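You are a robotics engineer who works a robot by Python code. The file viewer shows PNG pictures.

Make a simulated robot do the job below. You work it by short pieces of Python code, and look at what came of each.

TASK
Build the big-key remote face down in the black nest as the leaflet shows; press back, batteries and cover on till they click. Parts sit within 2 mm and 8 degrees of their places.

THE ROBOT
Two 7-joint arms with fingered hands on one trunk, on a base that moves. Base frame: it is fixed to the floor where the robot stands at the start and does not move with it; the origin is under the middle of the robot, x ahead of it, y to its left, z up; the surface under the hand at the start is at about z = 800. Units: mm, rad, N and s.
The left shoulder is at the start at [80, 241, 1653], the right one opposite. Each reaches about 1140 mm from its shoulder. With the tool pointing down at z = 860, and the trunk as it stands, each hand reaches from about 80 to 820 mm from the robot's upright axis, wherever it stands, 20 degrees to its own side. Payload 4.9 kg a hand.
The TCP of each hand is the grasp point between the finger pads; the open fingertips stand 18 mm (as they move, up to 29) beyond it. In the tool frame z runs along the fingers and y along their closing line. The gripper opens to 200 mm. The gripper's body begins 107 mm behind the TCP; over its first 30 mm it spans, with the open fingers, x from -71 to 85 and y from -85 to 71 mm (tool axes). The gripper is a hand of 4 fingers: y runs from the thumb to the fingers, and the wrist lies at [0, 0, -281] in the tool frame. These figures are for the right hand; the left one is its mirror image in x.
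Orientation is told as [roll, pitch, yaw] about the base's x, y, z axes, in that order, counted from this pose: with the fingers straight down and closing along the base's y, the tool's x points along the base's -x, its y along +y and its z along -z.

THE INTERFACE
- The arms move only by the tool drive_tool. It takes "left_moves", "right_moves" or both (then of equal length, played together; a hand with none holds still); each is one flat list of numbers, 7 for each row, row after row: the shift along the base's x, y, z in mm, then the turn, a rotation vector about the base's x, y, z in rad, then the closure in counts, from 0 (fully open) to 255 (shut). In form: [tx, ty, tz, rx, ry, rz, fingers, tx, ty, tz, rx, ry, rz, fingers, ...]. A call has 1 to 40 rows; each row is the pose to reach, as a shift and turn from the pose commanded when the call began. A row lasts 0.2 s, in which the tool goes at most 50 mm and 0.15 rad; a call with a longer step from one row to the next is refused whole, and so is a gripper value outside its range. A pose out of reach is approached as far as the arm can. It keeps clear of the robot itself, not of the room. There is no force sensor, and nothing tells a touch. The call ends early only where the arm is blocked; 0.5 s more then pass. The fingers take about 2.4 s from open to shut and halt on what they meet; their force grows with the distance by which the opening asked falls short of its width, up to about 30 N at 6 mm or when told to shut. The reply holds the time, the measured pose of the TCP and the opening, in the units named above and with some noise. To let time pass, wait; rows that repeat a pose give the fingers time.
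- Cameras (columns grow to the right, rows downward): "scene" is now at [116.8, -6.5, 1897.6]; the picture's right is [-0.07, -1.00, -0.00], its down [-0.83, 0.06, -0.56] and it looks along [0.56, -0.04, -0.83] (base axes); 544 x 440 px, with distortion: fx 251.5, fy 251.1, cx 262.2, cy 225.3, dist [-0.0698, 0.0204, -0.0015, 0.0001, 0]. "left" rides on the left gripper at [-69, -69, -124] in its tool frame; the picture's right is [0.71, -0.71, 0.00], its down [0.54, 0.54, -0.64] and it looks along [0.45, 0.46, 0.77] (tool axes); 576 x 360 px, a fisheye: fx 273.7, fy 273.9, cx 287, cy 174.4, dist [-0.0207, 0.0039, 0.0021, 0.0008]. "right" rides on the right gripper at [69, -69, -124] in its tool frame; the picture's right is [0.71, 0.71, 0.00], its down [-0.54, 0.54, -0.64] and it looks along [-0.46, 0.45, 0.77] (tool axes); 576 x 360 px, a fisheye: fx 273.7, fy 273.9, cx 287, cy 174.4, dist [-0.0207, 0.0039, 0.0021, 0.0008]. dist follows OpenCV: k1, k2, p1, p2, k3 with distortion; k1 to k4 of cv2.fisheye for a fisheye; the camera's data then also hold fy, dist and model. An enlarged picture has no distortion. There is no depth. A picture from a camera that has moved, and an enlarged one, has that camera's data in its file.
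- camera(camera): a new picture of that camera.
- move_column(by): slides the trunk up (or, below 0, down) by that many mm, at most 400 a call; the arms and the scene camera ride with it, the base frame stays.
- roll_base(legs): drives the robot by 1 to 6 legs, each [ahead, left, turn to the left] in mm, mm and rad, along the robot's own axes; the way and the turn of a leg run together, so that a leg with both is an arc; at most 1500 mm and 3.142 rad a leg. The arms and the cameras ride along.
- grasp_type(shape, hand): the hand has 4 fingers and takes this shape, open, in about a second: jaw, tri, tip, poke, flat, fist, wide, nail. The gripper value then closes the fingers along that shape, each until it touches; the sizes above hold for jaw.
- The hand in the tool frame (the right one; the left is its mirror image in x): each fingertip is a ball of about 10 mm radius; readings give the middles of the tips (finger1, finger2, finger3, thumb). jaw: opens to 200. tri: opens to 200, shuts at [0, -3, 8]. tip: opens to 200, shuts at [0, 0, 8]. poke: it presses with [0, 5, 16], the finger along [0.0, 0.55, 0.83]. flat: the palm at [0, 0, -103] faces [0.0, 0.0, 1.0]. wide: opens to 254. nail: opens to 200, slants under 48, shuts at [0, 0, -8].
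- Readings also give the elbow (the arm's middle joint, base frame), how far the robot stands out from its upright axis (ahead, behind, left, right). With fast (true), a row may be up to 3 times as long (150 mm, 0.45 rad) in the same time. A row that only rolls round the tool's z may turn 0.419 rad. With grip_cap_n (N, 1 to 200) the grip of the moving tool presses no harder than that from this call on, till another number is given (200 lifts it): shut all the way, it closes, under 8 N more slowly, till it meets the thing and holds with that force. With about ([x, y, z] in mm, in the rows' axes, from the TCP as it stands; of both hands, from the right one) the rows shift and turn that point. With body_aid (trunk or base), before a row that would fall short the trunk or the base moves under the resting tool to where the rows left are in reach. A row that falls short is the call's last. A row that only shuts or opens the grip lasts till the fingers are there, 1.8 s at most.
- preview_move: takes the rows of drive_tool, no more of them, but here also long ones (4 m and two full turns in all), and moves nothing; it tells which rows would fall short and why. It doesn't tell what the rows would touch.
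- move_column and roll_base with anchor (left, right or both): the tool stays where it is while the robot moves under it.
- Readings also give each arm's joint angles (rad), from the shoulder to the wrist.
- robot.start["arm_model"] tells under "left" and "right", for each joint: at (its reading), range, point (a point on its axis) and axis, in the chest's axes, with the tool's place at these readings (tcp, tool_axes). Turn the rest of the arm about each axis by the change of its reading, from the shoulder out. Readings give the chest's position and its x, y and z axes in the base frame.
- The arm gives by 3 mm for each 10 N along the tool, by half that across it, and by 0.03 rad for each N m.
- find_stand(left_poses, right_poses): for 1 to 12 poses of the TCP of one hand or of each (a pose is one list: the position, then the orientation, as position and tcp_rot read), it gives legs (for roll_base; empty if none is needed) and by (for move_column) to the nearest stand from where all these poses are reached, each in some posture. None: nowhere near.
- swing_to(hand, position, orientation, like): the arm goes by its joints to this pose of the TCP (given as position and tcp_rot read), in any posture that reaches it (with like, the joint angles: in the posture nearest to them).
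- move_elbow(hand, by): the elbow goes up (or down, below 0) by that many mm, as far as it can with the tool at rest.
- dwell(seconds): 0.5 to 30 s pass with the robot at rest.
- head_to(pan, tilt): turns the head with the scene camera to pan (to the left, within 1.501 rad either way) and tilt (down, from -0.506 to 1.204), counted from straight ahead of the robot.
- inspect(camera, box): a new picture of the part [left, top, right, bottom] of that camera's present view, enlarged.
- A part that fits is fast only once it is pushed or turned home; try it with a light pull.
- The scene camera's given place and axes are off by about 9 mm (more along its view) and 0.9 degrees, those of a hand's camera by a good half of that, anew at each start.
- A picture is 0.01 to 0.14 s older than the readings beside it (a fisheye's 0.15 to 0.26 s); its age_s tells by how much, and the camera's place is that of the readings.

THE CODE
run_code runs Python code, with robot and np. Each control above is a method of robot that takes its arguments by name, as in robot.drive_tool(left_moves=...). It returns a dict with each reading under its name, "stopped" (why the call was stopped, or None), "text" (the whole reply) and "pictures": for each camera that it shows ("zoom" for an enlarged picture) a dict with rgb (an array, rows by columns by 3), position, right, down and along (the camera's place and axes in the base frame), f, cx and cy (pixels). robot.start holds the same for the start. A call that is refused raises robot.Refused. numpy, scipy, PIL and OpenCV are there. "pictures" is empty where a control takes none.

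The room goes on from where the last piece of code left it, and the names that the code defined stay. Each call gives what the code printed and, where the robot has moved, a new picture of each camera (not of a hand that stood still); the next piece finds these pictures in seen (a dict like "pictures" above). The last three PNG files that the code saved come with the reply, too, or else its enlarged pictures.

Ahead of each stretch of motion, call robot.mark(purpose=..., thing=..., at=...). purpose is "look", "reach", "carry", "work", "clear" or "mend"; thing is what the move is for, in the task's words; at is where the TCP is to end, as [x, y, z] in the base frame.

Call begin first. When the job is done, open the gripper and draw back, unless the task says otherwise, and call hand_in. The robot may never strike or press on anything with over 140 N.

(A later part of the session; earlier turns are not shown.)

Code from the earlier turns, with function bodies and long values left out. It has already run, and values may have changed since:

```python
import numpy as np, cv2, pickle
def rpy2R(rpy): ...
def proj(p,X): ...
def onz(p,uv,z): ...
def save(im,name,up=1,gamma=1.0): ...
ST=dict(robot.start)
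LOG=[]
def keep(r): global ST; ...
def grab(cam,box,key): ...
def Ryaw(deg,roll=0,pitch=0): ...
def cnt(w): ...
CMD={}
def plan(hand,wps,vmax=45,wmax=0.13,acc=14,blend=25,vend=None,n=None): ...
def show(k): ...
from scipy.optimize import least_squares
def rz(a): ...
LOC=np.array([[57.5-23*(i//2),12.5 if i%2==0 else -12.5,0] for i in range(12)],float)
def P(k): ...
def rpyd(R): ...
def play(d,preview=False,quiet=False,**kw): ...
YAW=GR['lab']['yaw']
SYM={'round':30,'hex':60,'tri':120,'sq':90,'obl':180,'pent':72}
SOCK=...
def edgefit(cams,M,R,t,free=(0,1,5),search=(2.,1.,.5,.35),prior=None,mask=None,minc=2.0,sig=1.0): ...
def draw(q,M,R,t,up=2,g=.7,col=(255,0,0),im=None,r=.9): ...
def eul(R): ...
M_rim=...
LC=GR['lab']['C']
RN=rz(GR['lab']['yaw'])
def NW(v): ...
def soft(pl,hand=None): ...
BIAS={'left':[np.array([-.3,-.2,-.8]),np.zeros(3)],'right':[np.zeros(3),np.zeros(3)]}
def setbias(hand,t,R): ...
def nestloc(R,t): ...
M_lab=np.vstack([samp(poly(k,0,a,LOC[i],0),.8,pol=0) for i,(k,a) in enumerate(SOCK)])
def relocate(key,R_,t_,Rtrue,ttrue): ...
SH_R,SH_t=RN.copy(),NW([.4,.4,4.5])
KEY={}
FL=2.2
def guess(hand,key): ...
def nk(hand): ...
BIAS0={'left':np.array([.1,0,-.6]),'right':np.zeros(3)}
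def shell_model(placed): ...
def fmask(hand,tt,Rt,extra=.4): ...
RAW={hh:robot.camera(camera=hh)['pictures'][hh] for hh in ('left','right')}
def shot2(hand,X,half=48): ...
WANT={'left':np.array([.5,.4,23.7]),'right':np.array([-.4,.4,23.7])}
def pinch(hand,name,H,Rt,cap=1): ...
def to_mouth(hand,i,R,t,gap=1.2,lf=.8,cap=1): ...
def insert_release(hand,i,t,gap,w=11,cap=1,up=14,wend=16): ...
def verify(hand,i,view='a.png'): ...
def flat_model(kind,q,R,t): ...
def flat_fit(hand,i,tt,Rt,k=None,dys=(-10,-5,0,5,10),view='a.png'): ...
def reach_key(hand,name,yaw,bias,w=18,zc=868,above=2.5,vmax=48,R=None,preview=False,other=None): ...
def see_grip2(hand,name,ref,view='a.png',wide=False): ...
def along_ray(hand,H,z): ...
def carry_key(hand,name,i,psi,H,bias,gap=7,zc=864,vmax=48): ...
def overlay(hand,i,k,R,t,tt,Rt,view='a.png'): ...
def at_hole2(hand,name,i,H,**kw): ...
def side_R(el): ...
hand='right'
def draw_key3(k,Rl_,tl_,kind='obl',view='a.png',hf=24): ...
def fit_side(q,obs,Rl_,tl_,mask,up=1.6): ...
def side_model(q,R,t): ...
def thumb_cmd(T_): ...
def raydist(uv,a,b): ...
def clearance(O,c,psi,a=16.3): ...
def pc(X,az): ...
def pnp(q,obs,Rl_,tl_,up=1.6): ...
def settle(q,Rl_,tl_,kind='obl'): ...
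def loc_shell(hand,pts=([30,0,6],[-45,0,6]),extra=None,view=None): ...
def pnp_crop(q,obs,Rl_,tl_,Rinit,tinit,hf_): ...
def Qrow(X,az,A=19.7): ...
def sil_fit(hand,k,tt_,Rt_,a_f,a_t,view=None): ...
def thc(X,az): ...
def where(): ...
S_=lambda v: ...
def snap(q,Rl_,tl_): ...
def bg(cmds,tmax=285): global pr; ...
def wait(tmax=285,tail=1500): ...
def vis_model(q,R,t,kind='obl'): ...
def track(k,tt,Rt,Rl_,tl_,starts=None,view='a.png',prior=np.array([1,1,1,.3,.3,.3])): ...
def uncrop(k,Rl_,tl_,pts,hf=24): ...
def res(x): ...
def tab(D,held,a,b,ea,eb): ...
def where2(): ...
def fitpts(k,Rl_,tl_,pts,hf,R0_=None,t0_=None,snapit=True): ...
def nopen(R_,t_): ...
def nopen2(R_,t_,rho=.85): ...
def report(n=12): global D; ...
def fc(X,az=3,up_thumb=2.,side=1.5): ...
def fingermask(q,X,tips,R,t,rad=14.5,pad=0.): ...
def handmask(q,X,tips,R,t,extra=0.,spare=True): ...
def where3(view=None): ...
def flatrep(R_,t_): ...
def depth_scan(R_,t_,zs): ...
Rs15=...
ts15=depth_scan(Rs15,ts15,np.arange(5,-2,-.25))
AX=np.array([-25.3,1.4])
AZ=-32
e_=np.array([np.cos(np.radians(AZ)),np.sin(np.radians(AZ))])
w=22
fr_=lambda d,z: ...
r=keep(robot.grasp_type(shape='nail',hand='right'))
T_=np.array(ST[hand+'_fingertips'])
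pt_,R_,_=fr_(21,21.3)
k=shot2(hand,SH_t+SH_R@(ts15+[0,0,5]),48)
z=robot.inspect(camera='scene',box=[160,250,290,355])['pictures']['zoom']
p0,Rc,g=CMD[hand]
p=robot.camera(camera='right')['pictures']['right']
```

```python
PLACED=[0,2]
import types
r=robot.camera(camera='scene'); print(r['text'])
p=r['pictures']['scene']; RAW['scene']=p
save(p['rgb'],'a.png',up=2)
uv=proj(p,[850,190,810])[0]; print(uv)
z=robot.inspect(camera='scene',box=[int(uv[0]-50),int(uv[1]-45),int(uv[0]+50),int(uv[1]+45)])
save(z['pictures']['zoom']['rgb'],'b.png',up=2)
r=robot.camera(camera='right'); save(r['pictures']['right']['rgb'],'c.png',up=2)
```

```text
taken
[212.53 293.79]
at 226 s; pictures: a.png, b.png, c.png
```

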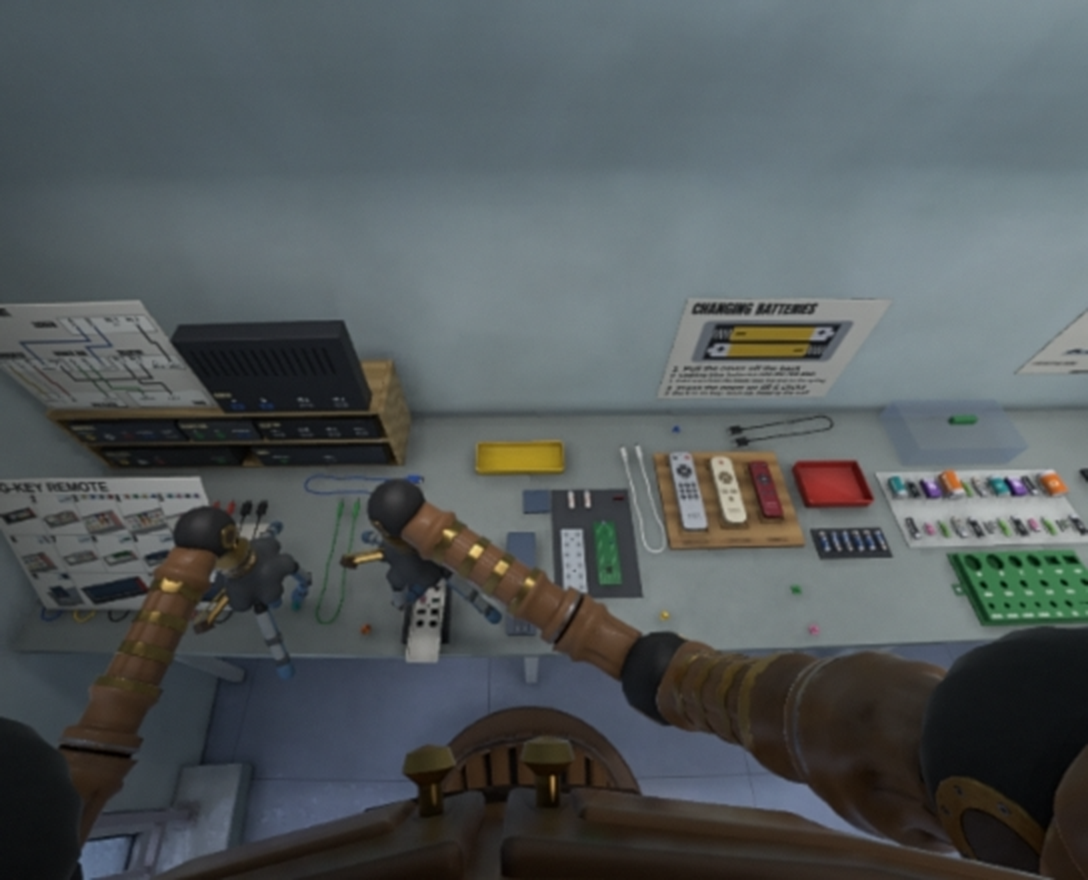

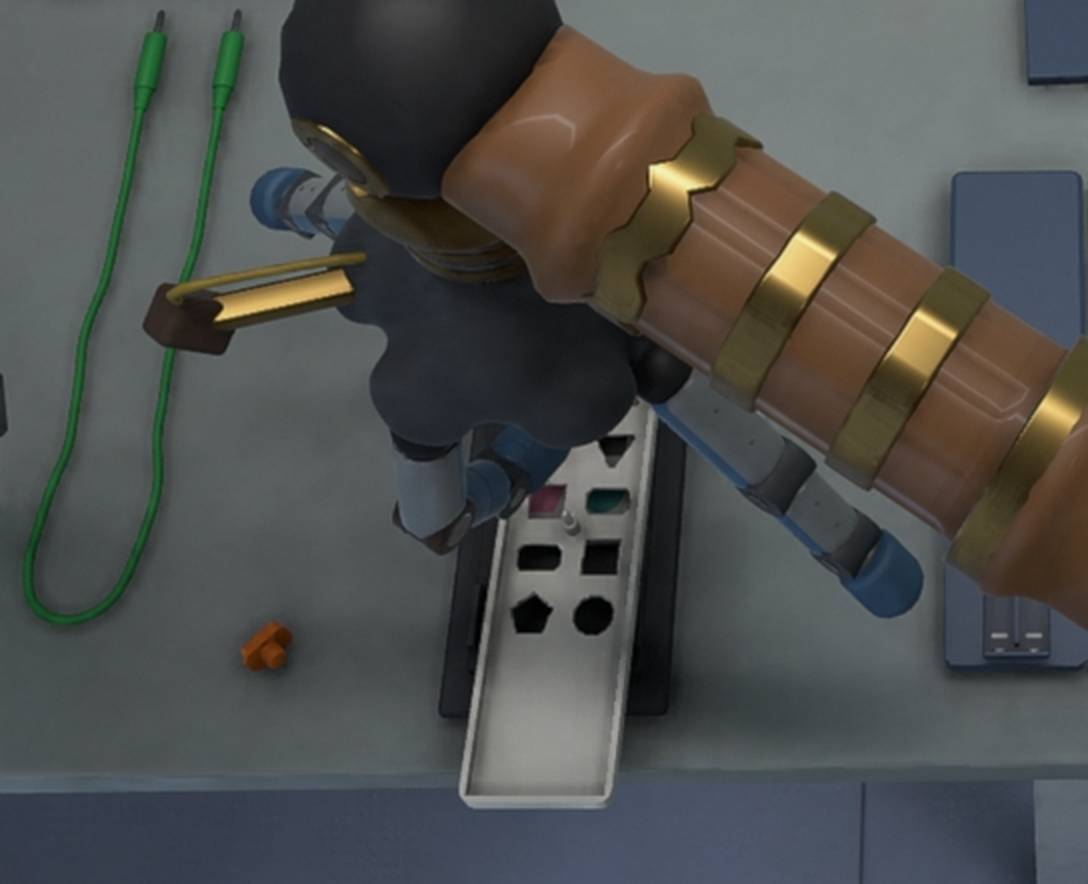

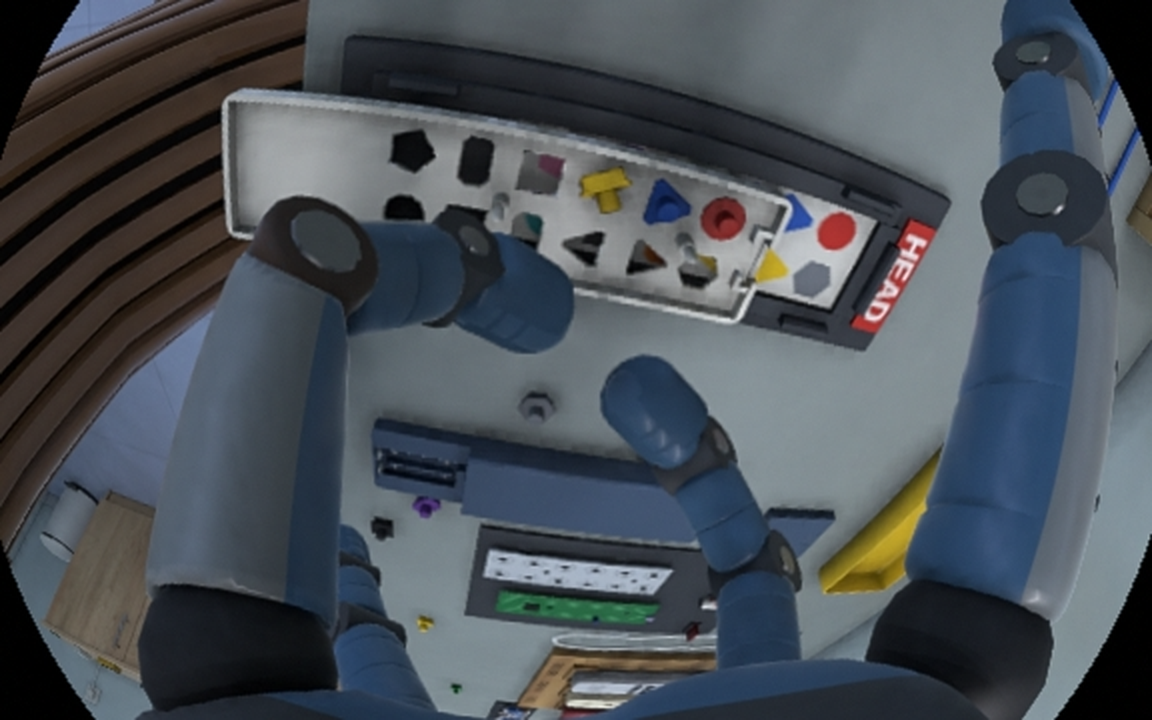

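```python
z=robot.inspect(camera='right',box=[250,60,420,180]); save(z['pictures']['zoom']['rgb'],'a.png',up=2)
z=robot.inspect(camera='right',box=[100,20,270,140]); save(z['pictures']['zoom']['rgb'],'b.png',up=2)
z=robot.inspect(camera='scene',box=[170,303,196,326]); save(z['pictures']['zoom']['rgb'],'c.png',up=1)
```

```text
at 226 s; pictures: a.png, b.png, c.png
```

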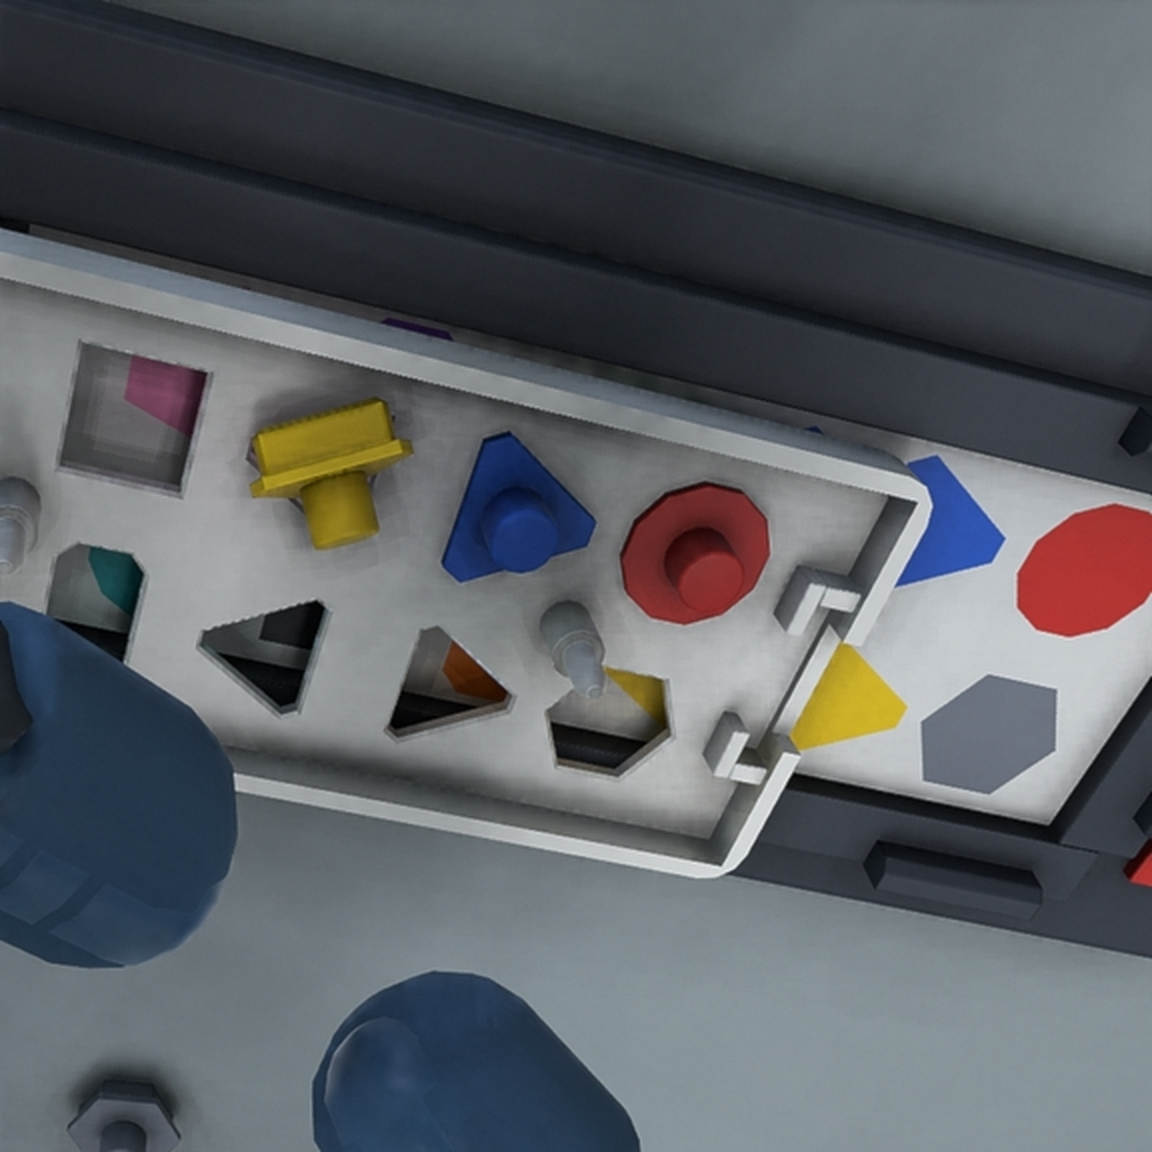

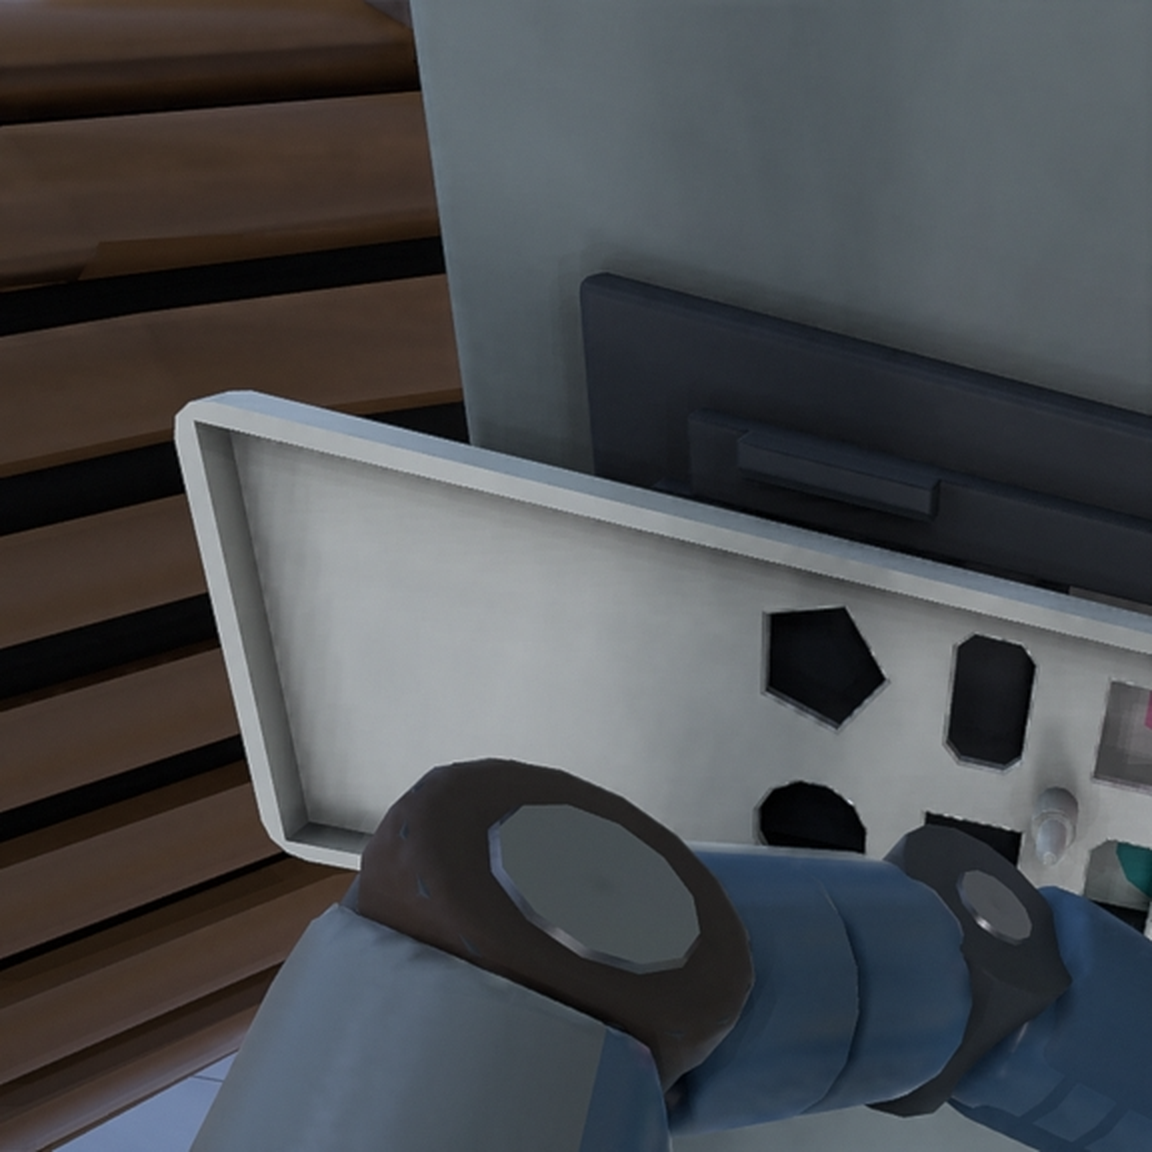

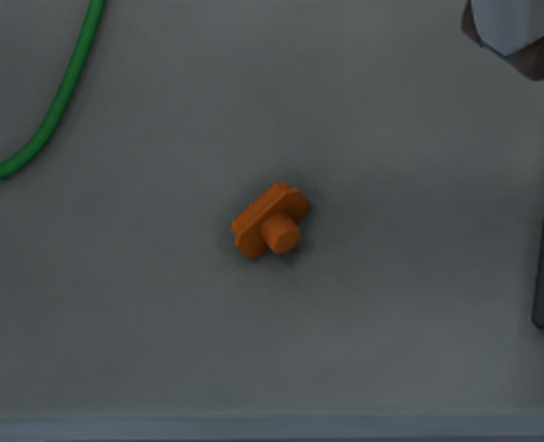

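```python
for s in LOG[:45]:
    try:
        print(s['clock'],'R',s['right_shape'],np.round(s['right_position']),np.round(np.degrees(s['right_tcp_rot'])),s.get('right_opening'),np.round(s['right_fingertips'][1],1),np.round(s['right_fingertips'][3],1),'| L',s['left_shape'],np.round(s['left_position']),s.get('left_opening'))
    except Exception as e: print('err',e,list(s.keys())[:30]); break
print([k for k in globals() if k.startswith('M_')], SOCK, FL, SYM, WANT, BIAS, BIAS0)
print({k:(np.round(v['t'],1),v['kind'],round(v['yaw'],1)) for k,v in KEY.items()})
```

```text
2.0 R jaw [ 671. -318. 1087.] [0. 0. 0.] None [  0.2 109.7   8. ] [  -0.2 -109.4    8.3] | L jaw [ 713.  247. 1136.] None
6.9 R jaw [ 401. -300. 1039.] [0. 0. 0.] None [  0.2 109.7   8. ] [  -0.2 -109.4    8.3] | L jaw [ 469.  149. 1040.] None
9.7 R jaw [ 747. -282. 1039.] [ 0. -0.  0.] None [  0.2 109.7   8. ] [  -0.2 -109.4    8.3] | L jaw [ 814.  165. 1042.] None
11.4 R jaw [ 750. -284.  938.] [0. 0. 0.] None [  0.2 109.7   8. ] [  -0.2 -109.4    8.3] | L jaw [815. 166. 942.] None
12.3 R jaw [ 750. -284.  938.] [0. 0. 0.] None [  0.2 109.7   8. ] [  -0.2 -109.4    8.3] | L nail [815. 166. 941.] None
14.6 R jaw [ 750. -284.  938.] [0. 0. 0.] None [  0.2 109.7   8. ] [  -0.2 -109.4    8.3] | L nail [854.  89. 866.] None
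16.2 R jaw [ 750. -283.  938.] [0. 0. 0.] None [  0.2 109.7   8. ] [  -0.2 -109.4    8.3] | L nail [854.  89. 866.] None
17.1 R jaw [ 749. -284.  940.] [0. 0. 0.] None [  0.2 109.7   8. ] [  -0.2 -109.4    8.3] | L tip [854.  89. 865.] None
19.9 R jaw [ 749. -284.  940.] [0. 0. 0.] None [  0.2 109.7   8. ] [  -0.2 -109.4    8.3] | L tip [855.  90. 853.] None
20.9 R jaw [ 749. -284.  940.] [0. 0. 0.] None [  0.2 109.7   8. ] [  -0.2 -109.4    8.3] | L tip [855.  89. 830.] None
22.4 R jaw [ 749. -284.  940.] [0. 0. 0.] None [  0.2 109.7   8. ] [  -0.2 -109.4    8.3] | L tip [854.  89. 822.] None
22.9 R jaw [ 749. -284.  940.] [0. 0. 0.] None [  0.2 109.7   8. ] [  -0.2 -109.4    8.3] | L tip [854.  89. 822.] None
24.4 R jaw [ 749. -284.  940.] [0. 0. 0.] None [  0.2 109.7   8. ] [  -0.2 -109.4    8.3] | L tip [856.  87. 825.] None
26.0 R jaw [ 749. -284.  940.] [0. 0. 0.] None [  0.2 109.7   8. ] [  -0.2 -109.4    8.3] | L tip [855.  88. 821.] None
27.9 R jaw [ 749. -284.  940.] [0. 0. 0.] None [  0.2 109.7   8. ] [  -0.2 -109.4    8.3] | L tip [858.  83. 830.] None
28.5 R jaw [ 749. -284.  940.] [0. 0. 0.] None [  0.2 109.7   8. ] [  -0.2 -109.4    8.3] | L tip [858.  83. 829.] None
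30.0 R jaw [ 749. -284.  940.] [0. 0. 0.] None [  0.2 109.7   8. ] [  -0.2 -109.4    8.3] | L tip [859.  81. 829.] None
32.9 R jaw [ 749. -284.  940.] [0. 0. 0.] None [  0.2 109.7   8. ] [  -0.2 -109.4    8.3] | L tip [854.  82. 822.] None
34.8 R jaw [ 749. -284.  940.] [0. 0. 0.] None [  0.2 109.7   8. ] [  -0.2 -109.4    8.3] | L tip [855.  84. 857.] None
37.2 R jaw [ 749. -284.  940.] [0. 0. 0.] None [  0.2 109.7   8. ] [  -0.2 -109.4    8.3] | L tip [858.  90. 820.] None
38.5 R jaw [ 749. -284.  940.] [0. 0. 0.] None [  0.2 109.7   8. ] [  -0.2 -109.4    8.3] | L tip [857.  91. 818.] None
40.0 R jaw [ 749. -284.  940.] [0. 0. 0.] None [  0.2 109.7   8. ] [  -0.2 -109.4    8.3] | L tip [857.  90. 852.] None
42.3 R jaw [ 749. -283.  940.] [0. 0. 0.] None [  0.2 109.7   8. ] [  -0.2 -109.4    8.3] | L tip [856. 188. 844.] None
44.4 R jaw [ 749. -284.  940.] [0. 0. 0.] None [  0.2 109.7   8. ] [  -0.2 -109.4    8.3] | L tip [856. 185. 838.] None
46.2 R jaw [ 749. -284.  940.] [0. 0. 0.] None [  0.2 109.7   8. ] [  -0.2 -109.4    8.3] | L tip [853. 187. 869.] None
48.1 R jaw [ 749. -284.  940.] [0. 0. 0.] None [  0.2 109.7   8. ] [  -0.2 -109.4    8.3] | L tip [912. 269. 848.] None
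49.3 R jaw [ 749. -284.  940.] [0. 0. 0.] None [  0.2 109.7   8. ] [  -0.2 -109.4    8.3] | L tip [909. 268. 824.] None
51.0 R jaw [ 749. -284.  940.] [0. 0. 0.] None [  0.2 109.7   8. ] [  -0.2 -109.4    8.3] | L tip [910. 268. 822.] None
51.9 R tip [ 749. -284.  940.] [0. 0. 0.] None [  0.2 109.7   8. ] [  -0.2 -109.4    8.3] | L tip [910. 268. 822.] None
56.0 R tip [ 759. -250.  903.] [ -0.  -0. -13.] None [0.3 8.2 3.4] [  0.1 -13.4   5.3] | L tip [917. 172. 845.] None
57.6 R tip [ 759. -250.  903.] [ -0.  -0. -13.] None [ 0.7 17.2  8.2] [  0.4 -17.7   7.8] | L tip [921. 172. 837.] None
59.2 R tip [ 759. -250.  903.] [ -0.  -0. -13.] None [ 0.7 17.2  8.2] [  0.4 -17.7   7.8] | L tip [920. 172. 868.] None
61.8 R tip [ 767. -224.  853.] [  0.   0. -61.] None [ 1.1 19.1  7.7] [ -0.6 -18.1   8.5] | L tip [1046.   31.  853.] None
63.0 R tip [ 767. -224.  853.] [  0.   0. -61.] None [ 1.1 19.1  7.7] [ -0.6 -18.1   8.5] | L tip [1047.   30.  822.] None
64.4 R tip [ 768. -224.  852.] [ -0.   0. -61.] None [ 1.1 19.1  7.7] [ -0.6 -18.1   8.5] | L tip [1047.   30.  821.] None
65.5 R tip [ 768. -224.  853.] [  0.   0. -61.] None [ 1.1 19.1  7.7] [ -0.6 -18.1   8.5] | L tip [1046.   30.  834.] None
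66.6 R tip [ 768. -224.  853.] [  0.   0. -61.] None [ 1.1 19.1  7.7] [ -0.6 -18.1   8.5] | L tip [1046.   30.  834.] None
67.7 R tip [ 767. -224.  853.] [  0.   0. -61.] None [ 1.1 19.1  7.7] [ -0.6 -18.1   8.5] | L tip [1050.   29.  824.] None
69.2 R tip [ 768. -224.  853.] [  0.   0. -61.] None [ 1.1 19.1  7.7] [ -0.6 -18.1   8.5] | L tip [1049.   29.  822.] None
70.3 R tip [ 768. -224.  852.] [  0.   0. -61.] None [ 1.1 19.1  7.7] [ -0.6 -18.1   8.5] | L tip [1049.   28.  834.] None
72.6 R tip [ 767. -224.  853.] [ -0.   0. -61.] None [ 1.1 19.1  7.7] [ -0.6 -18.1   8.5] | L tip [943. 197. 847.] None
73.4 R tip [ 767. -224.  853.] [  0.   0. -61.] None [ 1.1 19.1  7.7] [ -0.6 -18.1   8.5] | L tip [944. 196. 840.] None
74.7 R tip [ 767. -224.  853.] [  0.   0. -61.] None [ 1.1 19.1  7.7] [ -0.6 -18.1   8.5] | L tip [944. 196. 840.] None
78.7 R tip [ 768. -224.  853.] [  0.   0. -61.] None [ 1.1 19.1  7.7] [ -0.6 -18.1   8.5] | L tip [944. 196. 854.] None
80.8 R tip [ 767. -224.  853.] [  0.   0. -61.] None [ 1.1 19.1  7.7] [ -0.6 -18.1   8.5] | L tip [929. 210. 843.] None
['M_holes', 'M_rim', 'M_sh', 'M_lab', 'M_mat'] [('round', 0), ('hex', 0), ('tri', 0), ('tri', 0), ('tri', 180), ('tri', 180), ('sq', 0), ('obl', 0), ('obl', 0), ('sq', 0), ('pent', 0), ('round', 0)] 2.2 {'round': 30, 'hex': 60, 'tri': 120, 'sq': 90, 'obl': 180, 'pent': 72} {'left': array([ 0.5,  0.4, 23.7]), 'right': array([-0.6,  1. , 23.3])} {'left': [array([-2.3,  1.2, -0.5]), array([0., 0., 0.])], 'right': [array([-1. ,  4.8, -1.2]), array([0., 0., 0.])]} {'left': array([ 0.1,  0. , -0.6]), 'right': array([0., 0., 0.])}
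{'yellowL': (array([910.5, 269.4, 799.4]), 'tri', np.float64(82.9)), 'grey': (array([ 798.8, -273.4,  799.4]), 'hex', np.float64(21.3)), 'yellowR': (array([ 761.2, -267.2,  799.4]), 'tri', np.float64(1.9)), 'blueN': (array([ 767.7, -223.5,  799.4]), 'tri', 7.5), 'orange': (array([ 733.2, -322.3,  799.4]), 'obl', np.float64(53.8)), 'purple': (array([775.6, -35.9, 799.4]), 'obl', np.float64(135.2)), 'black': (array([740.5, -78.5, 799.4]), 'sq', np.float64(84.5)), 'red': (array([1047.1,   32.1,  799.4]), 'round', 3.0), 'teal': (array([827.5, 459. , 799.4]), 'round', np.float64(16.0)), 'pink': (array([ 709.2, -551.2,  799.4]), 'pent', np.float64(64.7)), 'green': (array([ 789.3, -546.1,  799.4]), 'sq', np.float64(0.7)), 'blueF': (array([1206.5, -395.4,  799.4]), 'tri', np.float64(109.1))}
at 226 s; pictures: none, as the robot has not moved
```

```python
hand='right'
print(ST['right_position'],CMD['right'][0],M_lab.shape,M_rim.shape,M_lab[:2],LC)
ka=nk(hand); grab(hand,[330,70,490,190],ka)
kb=nk(hand); grab(hand,[250,60,420,180],kb)
kc=nk(hand); grab(hand,[100,20,290,150],kc)
tt,Rt=guess(hand,ka); print(tt,rpyd(Rt))
q=P(ka)
# label symbols visible: 0,1,(2,3 partly)
sel=M_lab[M_lab[:,0]>30]
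save(draw(q,M_lab,RN,LC,up=1.5),'a.png')
# initial shell pose from hole centres
obs={6:(135,415),5:(265,655),3:(440,690),1:(610,720)}
q2=P(kb); print(q2['rgb'].shape)
for i,uv in obs.items():
    X=onz(q2,np.array(uv)/2.,817.5); print(i,X,LOC[i])
```

```text
[841.2, 174.4, 880.9] [841.56 173.19 881.99] (637, 7) (290, 7) [[65.98 15.81  0.   -0.5   0.87  0.    0.  ]
 [65.52 16.6   0.   -0.5   0.87  0.    0.  ]] [884.51 188.37 809.24]
[841.46 174.49 881.13] [  -0.18    0.17 -125.3 ]
(576, 576, 3)
6 [[821.83 195.18 817.5 ]] [-11.5  12.5   0. ]
5 [[842.24 167.21 817.5 ]] [ 11.5 -12.5   0. ]
3 [[865.45 166.12 817.5 ]] [ 34.5 -12.5   0. ]
1 [[888.49 165.61 817.5 ]] [ 57.5 -12.5   0. ]
at 226 s; pictures: a.png
```

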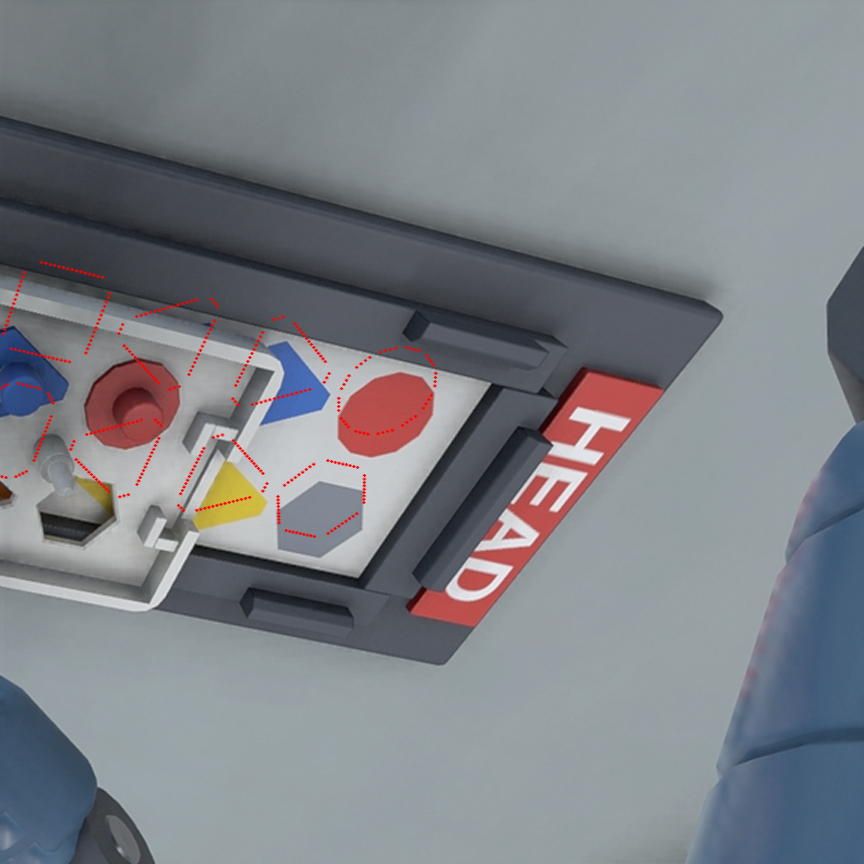

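```python
b0=BIAS0[hand].copy(); BIAS0[hand]=np.array([-1,4.8,-1.2])*[1.6,1.6,1]; tt,Rt=guess(hand,ka); BIAS0[hand]=b0; print(tt)
q=P(ka); sel=M_lab[(M_lab[:,0]>38)]
R1,t1,inf=edgefit([q],sel,RN,LC,free=(0,1),search=(3,2,1),minc=3)
R1,t1,inf=edgefit([q],sel,R1,t1,free=range(6),search=(1,.6,.4),prior=np.array([2,2,1,.002,.002,.003]),minc=3); print(t1-LC,eul(R1@RN.T),inf)
im1=draw(q,sel,R1,t1,up=1.3)
tt,Rt=relocate(ka,R1,t1,RN,LC); setbias(hand,tt,Rt); print(tt,rpyd(Rt))
q2=P(kb); Xs=np.array([onz(q2,np.array(uv)/2.,817.5)[0] for i,uv in obs.items()]); Ls=np.array([LOC[i] for i in obs])
def f(x): return ((rz(x[2])@Ls.T).T[:,:2]+x[:2]-Xs[:,:2]).ravel()
x=least_squares(f,[830,180,0]).x; print(x,np.degrees(x[2]))
R0=rz(x[2]); t0=np.r_[x[:2],815.5]
Ms=shell_model([0,2,4]); fm_=fmask(hand,tt,Rt,1); qs=[P(kb),P(kc)]
R1,t1,inf=edgefit(qs,Ms,R0,t0,free=range(6),search=(3,2,1.5,1,.6,.35),prior=np.array([5,5,5,.1,.1,.1]),mask=fm_,minc=3); print(t1,eul(R1),inf,nestloc(R1,t1))
save(im1,'a.png'); save(draw(qs[0],Ms,R1,t1,up=1.8),'b.png'); save(draw(qs[1],Ms,R1,t1,up=1.8),'c.png'); S1=(R1,t1)
```

```text
[840.66 178.33 880.53]
[ 0.37 -0.33  0.98] [ 0.63 -0.07  0.02] {'n': 136, 'med': 0.031, 'inl': 1.0}
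bias [-1.18  6.25 -2.28] [-0.39  0.12 -0.32]
[840.38 179.44 879.71] [   0.12   -0.39 -125.32]
[830.59 186.38  -0.07] -4.05140491249951
[830.72 186.7  817.23] [-1.93  2.59 -4.54] {'n': 503, 'med': 0.031, 'inl': 0.94} (array([-53.61,  -4.7 ,   7.99]), array([-1.93,  2.59, -1.3 ]))
at 226 s; pictures: a.png, b.png, c.png
```

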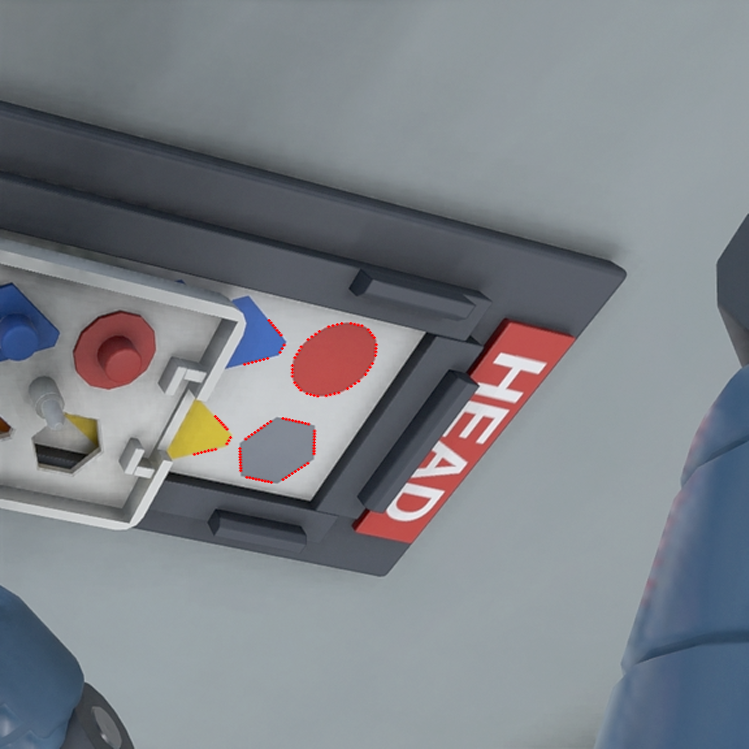

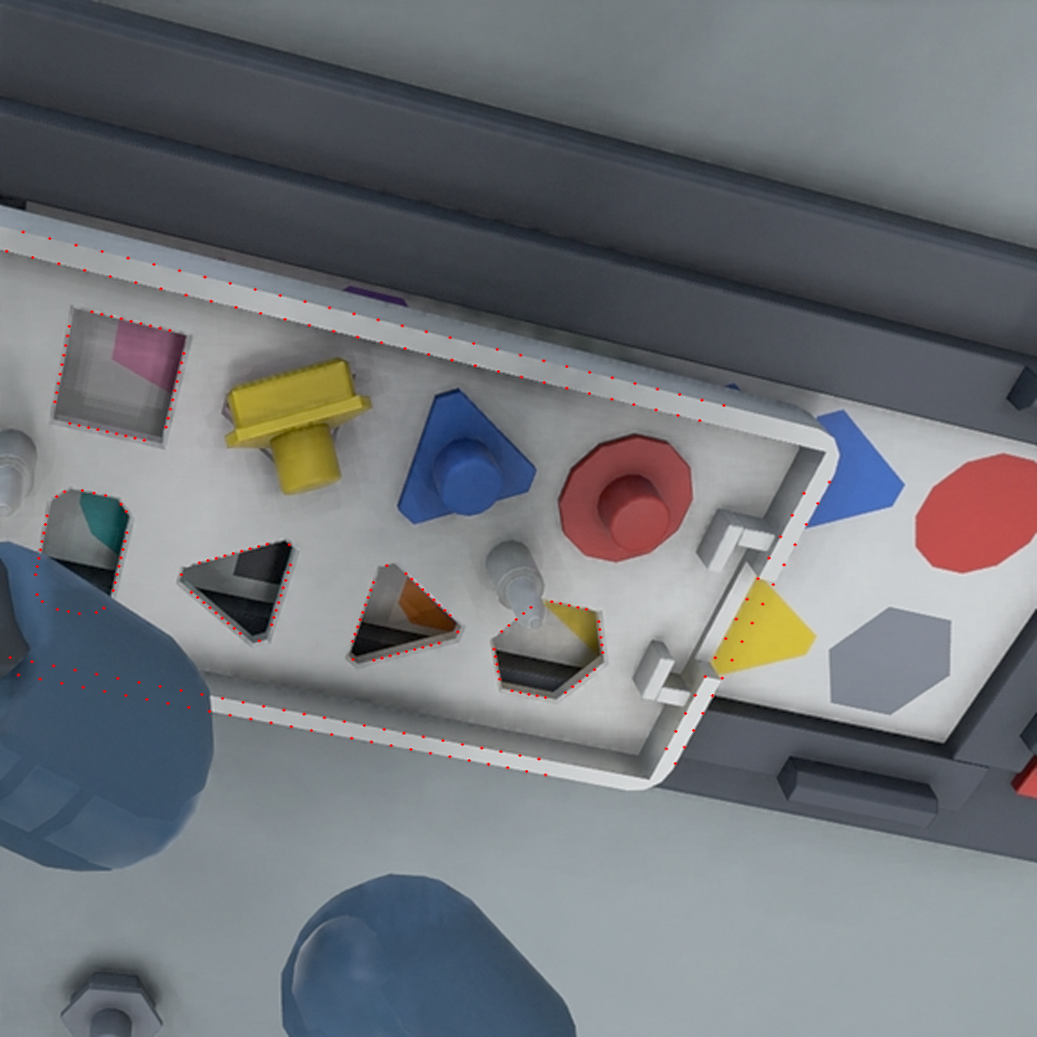

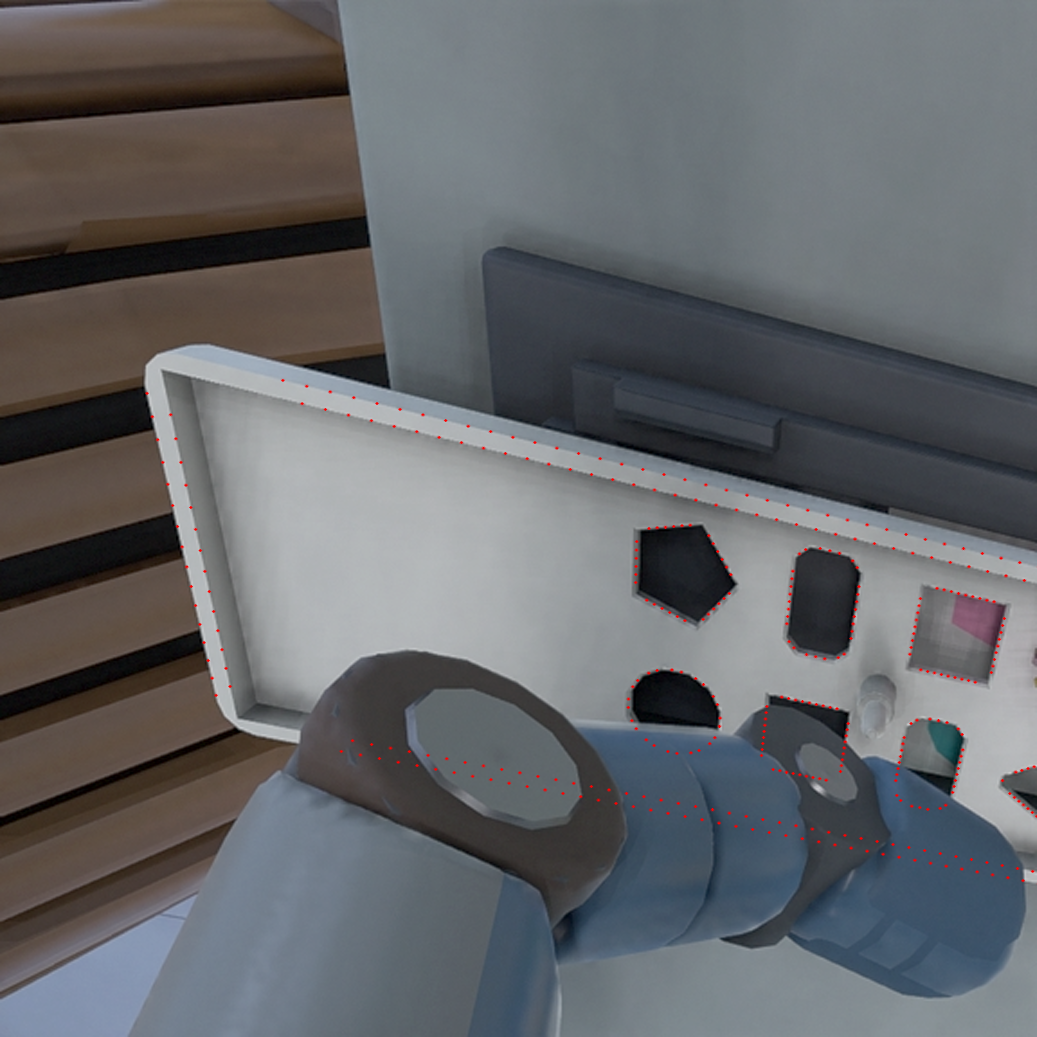

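```python
print(nestloc(SH_R,SH_t), np.degrees(YAW), [cnt(w) for w in (0,14,48,95,200)])
NY=np.degrees(YAW)
BIAS[hand]=[np.array([-1.1,5.5,-1.6]),np.zeros(3)]
Rg=Ryaw(-90+NY); pA=NW([-81,-52,0]); pA[2]=834.5
tgA=pA-BIAS[hand][0]
robot.mark(purpose='mend',thing='front shell',at=[float(x) for x in tgA])
p0,Rc,g=CMD[hand]; up=np.r_[tgA[:2]*.6+p0[:2]*.4,895]
pl=soft(plan(hand,[(up,Rg,g)],vmax=20,acc=10),hand); print(play({hand:pl},preview=True).split('\n')[0])
play({hand:pl},grip_cap_n=200)
r=keep(robot.grasp_type(shape='tip',hand='right')); CMD[hand][2]=0; print(ST['right_fingertips'])
p0=CMD[hand][0]
pl=[(p0,Rg,cnt(95))]+soft(plan(hand,[(np.r_[tgA[:2],868],Rg,cnt(95)),(tgA+[0,0,14],Rg,cnt(95))],vmax=16,acc=8,blend=12))
pl=[(a,b,cnt(95)) for a,b,c_ in pl]
play({hand:pl},grip_cap_n=200)
```

```text
(array([0.4, 0.4, 4.5]), array([0., 0., 0.])) -3.2334437348628855 [255.0, 237.14999999999998, 193.8, 133.875, 0.0]
right hand would fall short: row 8, 9, 10, 11, 12, 13, 14, 15, 16, 17, 18, 19, 20, 21, 22, 23, 24, 25, 26, 27, 28 (row 8: the arm is stretched; short by 0.0 mm and 0.14 rad; the last pose is in reach with the trunk moved by -350.0 mm; with body_aid the robot looks for a place from which the rows are in reach)
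STOP: stopped in row 8 (right hand): the arm was blocked; the commanded pose is now the measured one ['right hand out of reach, approached as far as the arm can: row 8 (row 8: the arm is stretched; short by 0.0 mm and 0.14 rad)', 'stopped in row 8 (right hand): the arm was blocked; the commanded pose is now the measured one']
right t 228.9 pos [803.3 120.2 808. ] err [-14.41 -30.39 -87.  ] rpy [  26.7    -8.54 -110.64] rerr [-13.75 -24.41 -15.07] w 17.1 q [-0.007, 0.222, -1.307, 1.431, -0.241, -1.674, 1.609] chestz 1561.9
  tips [[152.1, 5.5, -20.5], [-0.6, 20.2, -8.8], [-146.4, 0.3, -12.8], [0.1, -6.0, -16.9]]
[[148.1, 2.0, -14.5], [0.7, 27.3, 0.2], [-146.4, 0.3, -12.8], [-0.2, -17.3, -5.5]]
STOP: stopped in row 5 (right hand): the arm was blocked; the commanded pose is now the measured one ['stopped in row 5 (right hand): the arm was blocked; the commanded pose is now the measured one']
right t 232.6 pos [812.9 120.9 831.6] err [ 11.1  -14.62 -18.5 ] rpy [  23.49   -6.99 -108.58] rerr [-11.23 -21.79 -13.68] w 92.1 q [0.152, 0.147, -1.326, 1.553, -0.279, -1.67, 1.452] chestz 1562.1
  tips [[144.2, 0.1, -11.4], [-0.5, 56.3, 8.0], [-146.4, 0.3, -12.8], [0.4, -47.1, 2.7]]
at 233 s; pictures: scene, right
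```

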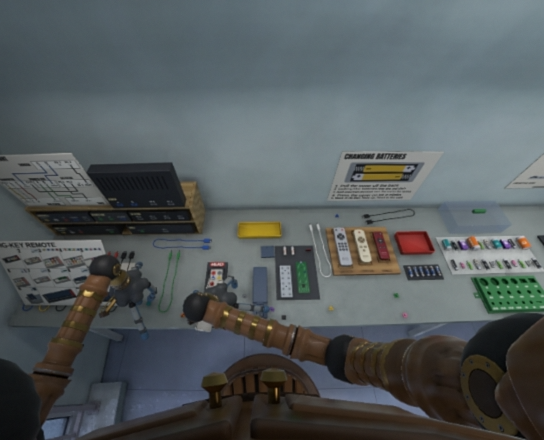

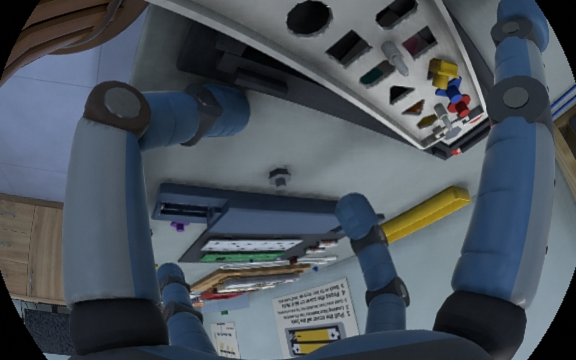

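```python
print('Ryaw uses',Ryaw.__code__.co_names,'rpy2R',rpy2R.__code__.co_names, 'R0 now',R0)
R0=np.diag([-1.,1,-1])
import dis,builtins
used={}
for k_,v_ in list(globals().items()):
    if isinstance(v_,types.FunctionType) and v_.__globals__ is globals():
        def walk(co):
            for ins in dis.get_instructions(co):
                if ins.opname=='LOAD_GLOBAL': yield ins.argval
            for c_ in co.co_consts:
                if isinstance(c_,types.CodeType): yield from walk(c_)
        for n_ in walk(v_.__code__):
            if not hasattr(builtins,n_): used.setdefault(n_,set()).add(k_)
print({k_:sorted(v_)[:6] for k_,v_ in used.items() if not callable(globals().get(k_))})
print(ST['text']); print(CMD['right'])
r=robot.camera(camera='right'); save(r['pictures']['right']['rgb'],'a.png',up=2)
z=robot.inspect(camera='scene',box=[165,245,285,345]); save(z['pictures']['zoom']['rgb'],'b.png',up=2)
```

```text
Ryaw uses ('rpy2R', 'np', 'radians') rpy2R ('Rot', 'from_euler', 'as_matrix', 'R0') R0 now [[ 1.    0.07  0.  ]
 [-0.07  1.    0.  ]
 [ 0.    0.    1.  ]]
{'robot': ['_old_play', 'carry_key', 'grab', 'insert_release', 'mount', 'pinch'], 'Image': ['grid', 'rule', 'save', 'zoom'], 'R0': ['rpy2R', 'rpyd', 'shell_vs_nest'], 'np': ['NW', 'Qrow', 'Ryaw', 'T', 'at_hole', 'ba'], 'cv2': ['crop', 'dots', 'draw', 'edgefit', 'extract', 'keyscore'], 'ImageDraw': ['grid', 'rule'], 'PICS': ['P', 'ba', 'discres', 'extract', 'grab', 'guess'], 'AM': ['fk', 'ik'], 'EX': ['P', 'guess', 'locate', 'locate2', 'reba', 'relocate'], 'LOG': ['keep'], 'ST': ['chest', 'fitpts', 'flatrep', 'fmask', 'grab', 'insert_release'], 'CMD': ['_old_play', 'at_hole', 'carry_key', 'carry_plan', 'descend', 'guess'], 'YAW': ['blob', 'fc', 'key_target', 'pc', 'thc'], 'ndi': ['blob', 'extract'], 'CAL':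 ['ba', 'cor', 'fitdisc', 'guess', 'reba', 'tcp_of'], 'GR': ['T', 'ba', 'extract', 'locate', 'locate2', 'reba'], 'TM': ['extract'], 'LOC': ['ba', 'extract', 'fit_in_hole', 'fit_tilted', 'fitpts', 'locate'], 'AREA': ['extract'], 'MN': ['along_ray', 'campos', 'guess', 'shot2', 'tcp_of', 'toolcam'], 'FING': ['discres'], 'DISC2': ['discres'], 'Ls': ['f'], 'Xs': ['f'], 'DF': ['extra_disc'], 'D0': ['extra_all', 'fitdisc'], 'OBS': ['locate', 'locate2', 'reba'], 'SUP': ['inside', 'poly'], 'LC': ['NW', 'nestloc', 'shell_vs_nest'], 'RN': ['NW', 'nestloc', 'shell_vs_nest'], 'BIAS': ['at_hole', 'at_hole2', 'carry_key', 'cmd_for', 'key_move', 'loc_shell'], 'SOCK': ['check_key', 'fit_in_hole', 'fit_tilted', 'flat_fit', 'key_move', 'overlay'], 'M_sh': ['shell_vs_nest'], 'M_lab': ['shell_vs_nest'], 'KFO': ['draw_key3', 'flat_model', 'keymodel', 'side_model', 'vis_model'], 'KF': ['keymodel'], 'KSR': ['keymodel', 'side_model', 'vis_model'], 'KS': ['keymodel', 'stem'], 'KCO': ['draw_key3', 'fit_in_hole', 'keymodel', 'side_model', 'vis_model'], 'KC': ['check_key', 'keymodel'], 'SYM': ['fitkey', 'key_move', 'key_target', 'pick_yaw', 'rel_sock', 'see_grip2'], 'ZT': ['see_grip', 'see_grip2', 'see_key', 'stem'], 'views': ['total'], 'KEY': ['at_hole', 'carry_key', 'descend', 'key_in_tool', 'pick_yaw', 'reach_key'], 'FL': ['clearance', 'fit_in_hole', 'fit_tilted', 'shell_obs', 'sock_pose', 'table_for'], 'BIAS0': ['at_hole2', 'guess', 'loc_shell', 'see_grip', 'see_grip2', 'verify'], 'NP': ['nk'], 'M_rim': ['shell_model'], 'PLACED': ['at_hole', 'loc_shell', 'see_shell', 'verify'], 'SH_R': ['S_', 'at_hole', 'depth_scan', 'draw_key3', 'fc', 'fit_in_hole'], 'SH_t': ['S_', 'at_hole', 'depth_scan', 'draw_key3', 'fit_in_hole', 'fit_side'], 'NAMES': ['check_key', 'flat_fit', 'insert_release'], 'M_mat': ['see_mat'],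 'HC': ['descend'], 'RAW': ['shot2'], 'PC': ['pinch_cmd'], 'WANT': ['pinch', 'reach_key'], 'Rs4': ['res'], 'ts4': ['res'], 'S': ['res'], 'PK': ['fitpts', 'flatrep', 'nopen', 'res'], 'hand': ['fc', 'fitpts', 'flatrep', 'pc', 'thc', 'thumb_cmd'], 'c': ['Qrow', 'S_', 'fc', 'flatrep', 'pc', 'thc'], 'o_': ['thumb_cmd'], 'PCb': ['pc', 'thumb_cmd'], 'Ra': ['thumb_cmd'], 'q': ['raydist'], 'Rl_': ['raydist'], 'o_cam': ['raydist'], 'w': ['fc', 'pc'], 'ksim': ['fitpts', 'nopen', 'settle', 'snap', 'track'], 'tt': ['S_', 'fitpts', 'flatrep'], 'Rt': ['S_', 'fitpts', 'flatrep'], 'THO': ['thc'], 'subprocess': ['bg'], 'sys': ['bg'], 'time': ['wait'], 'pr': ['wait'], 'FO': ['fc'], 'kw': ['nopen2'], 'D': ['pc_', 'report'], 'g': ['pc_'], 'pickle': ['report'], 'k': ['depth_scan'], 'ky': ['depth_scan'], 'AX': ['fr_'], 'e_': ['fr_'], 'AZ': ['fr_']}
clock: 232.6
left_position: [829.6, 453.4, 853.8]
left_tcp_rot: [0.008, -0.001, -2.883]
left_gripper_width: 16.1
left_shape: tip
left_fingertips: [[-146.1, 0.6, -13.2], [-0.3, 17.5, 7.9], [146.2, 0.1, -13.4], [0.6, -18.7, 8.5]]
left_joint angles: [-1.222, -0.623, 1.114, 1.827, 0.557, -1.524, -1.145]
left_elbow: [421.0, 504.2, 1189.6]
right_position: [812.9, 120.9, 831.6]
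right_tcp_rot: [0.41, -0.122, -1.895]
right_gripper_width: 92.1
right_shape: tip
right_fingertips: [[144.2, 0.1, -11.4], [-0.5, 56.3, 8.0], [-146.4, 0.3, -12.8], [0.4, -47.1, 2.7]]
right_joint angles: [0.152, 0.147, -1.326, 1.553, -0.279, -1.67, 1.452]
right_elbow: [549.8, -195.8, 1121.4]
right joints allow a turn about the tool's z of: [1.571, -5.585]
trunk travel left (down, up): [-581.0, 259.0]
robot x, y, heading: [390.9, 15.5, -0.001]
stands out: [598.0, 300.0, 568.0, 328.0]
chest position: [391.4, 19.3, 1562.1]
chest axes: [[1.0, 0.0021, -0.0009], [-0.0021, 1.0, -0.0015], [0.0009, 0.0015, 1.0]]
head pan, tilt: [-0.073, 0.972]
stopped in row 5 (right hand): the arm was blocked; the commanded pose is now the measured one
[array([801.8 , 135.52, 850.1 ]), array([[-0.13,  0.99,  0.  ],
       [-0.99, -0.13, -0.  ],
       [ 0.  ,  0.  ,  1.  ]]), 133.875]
at 233 s; pictures: a.png, b.png
```

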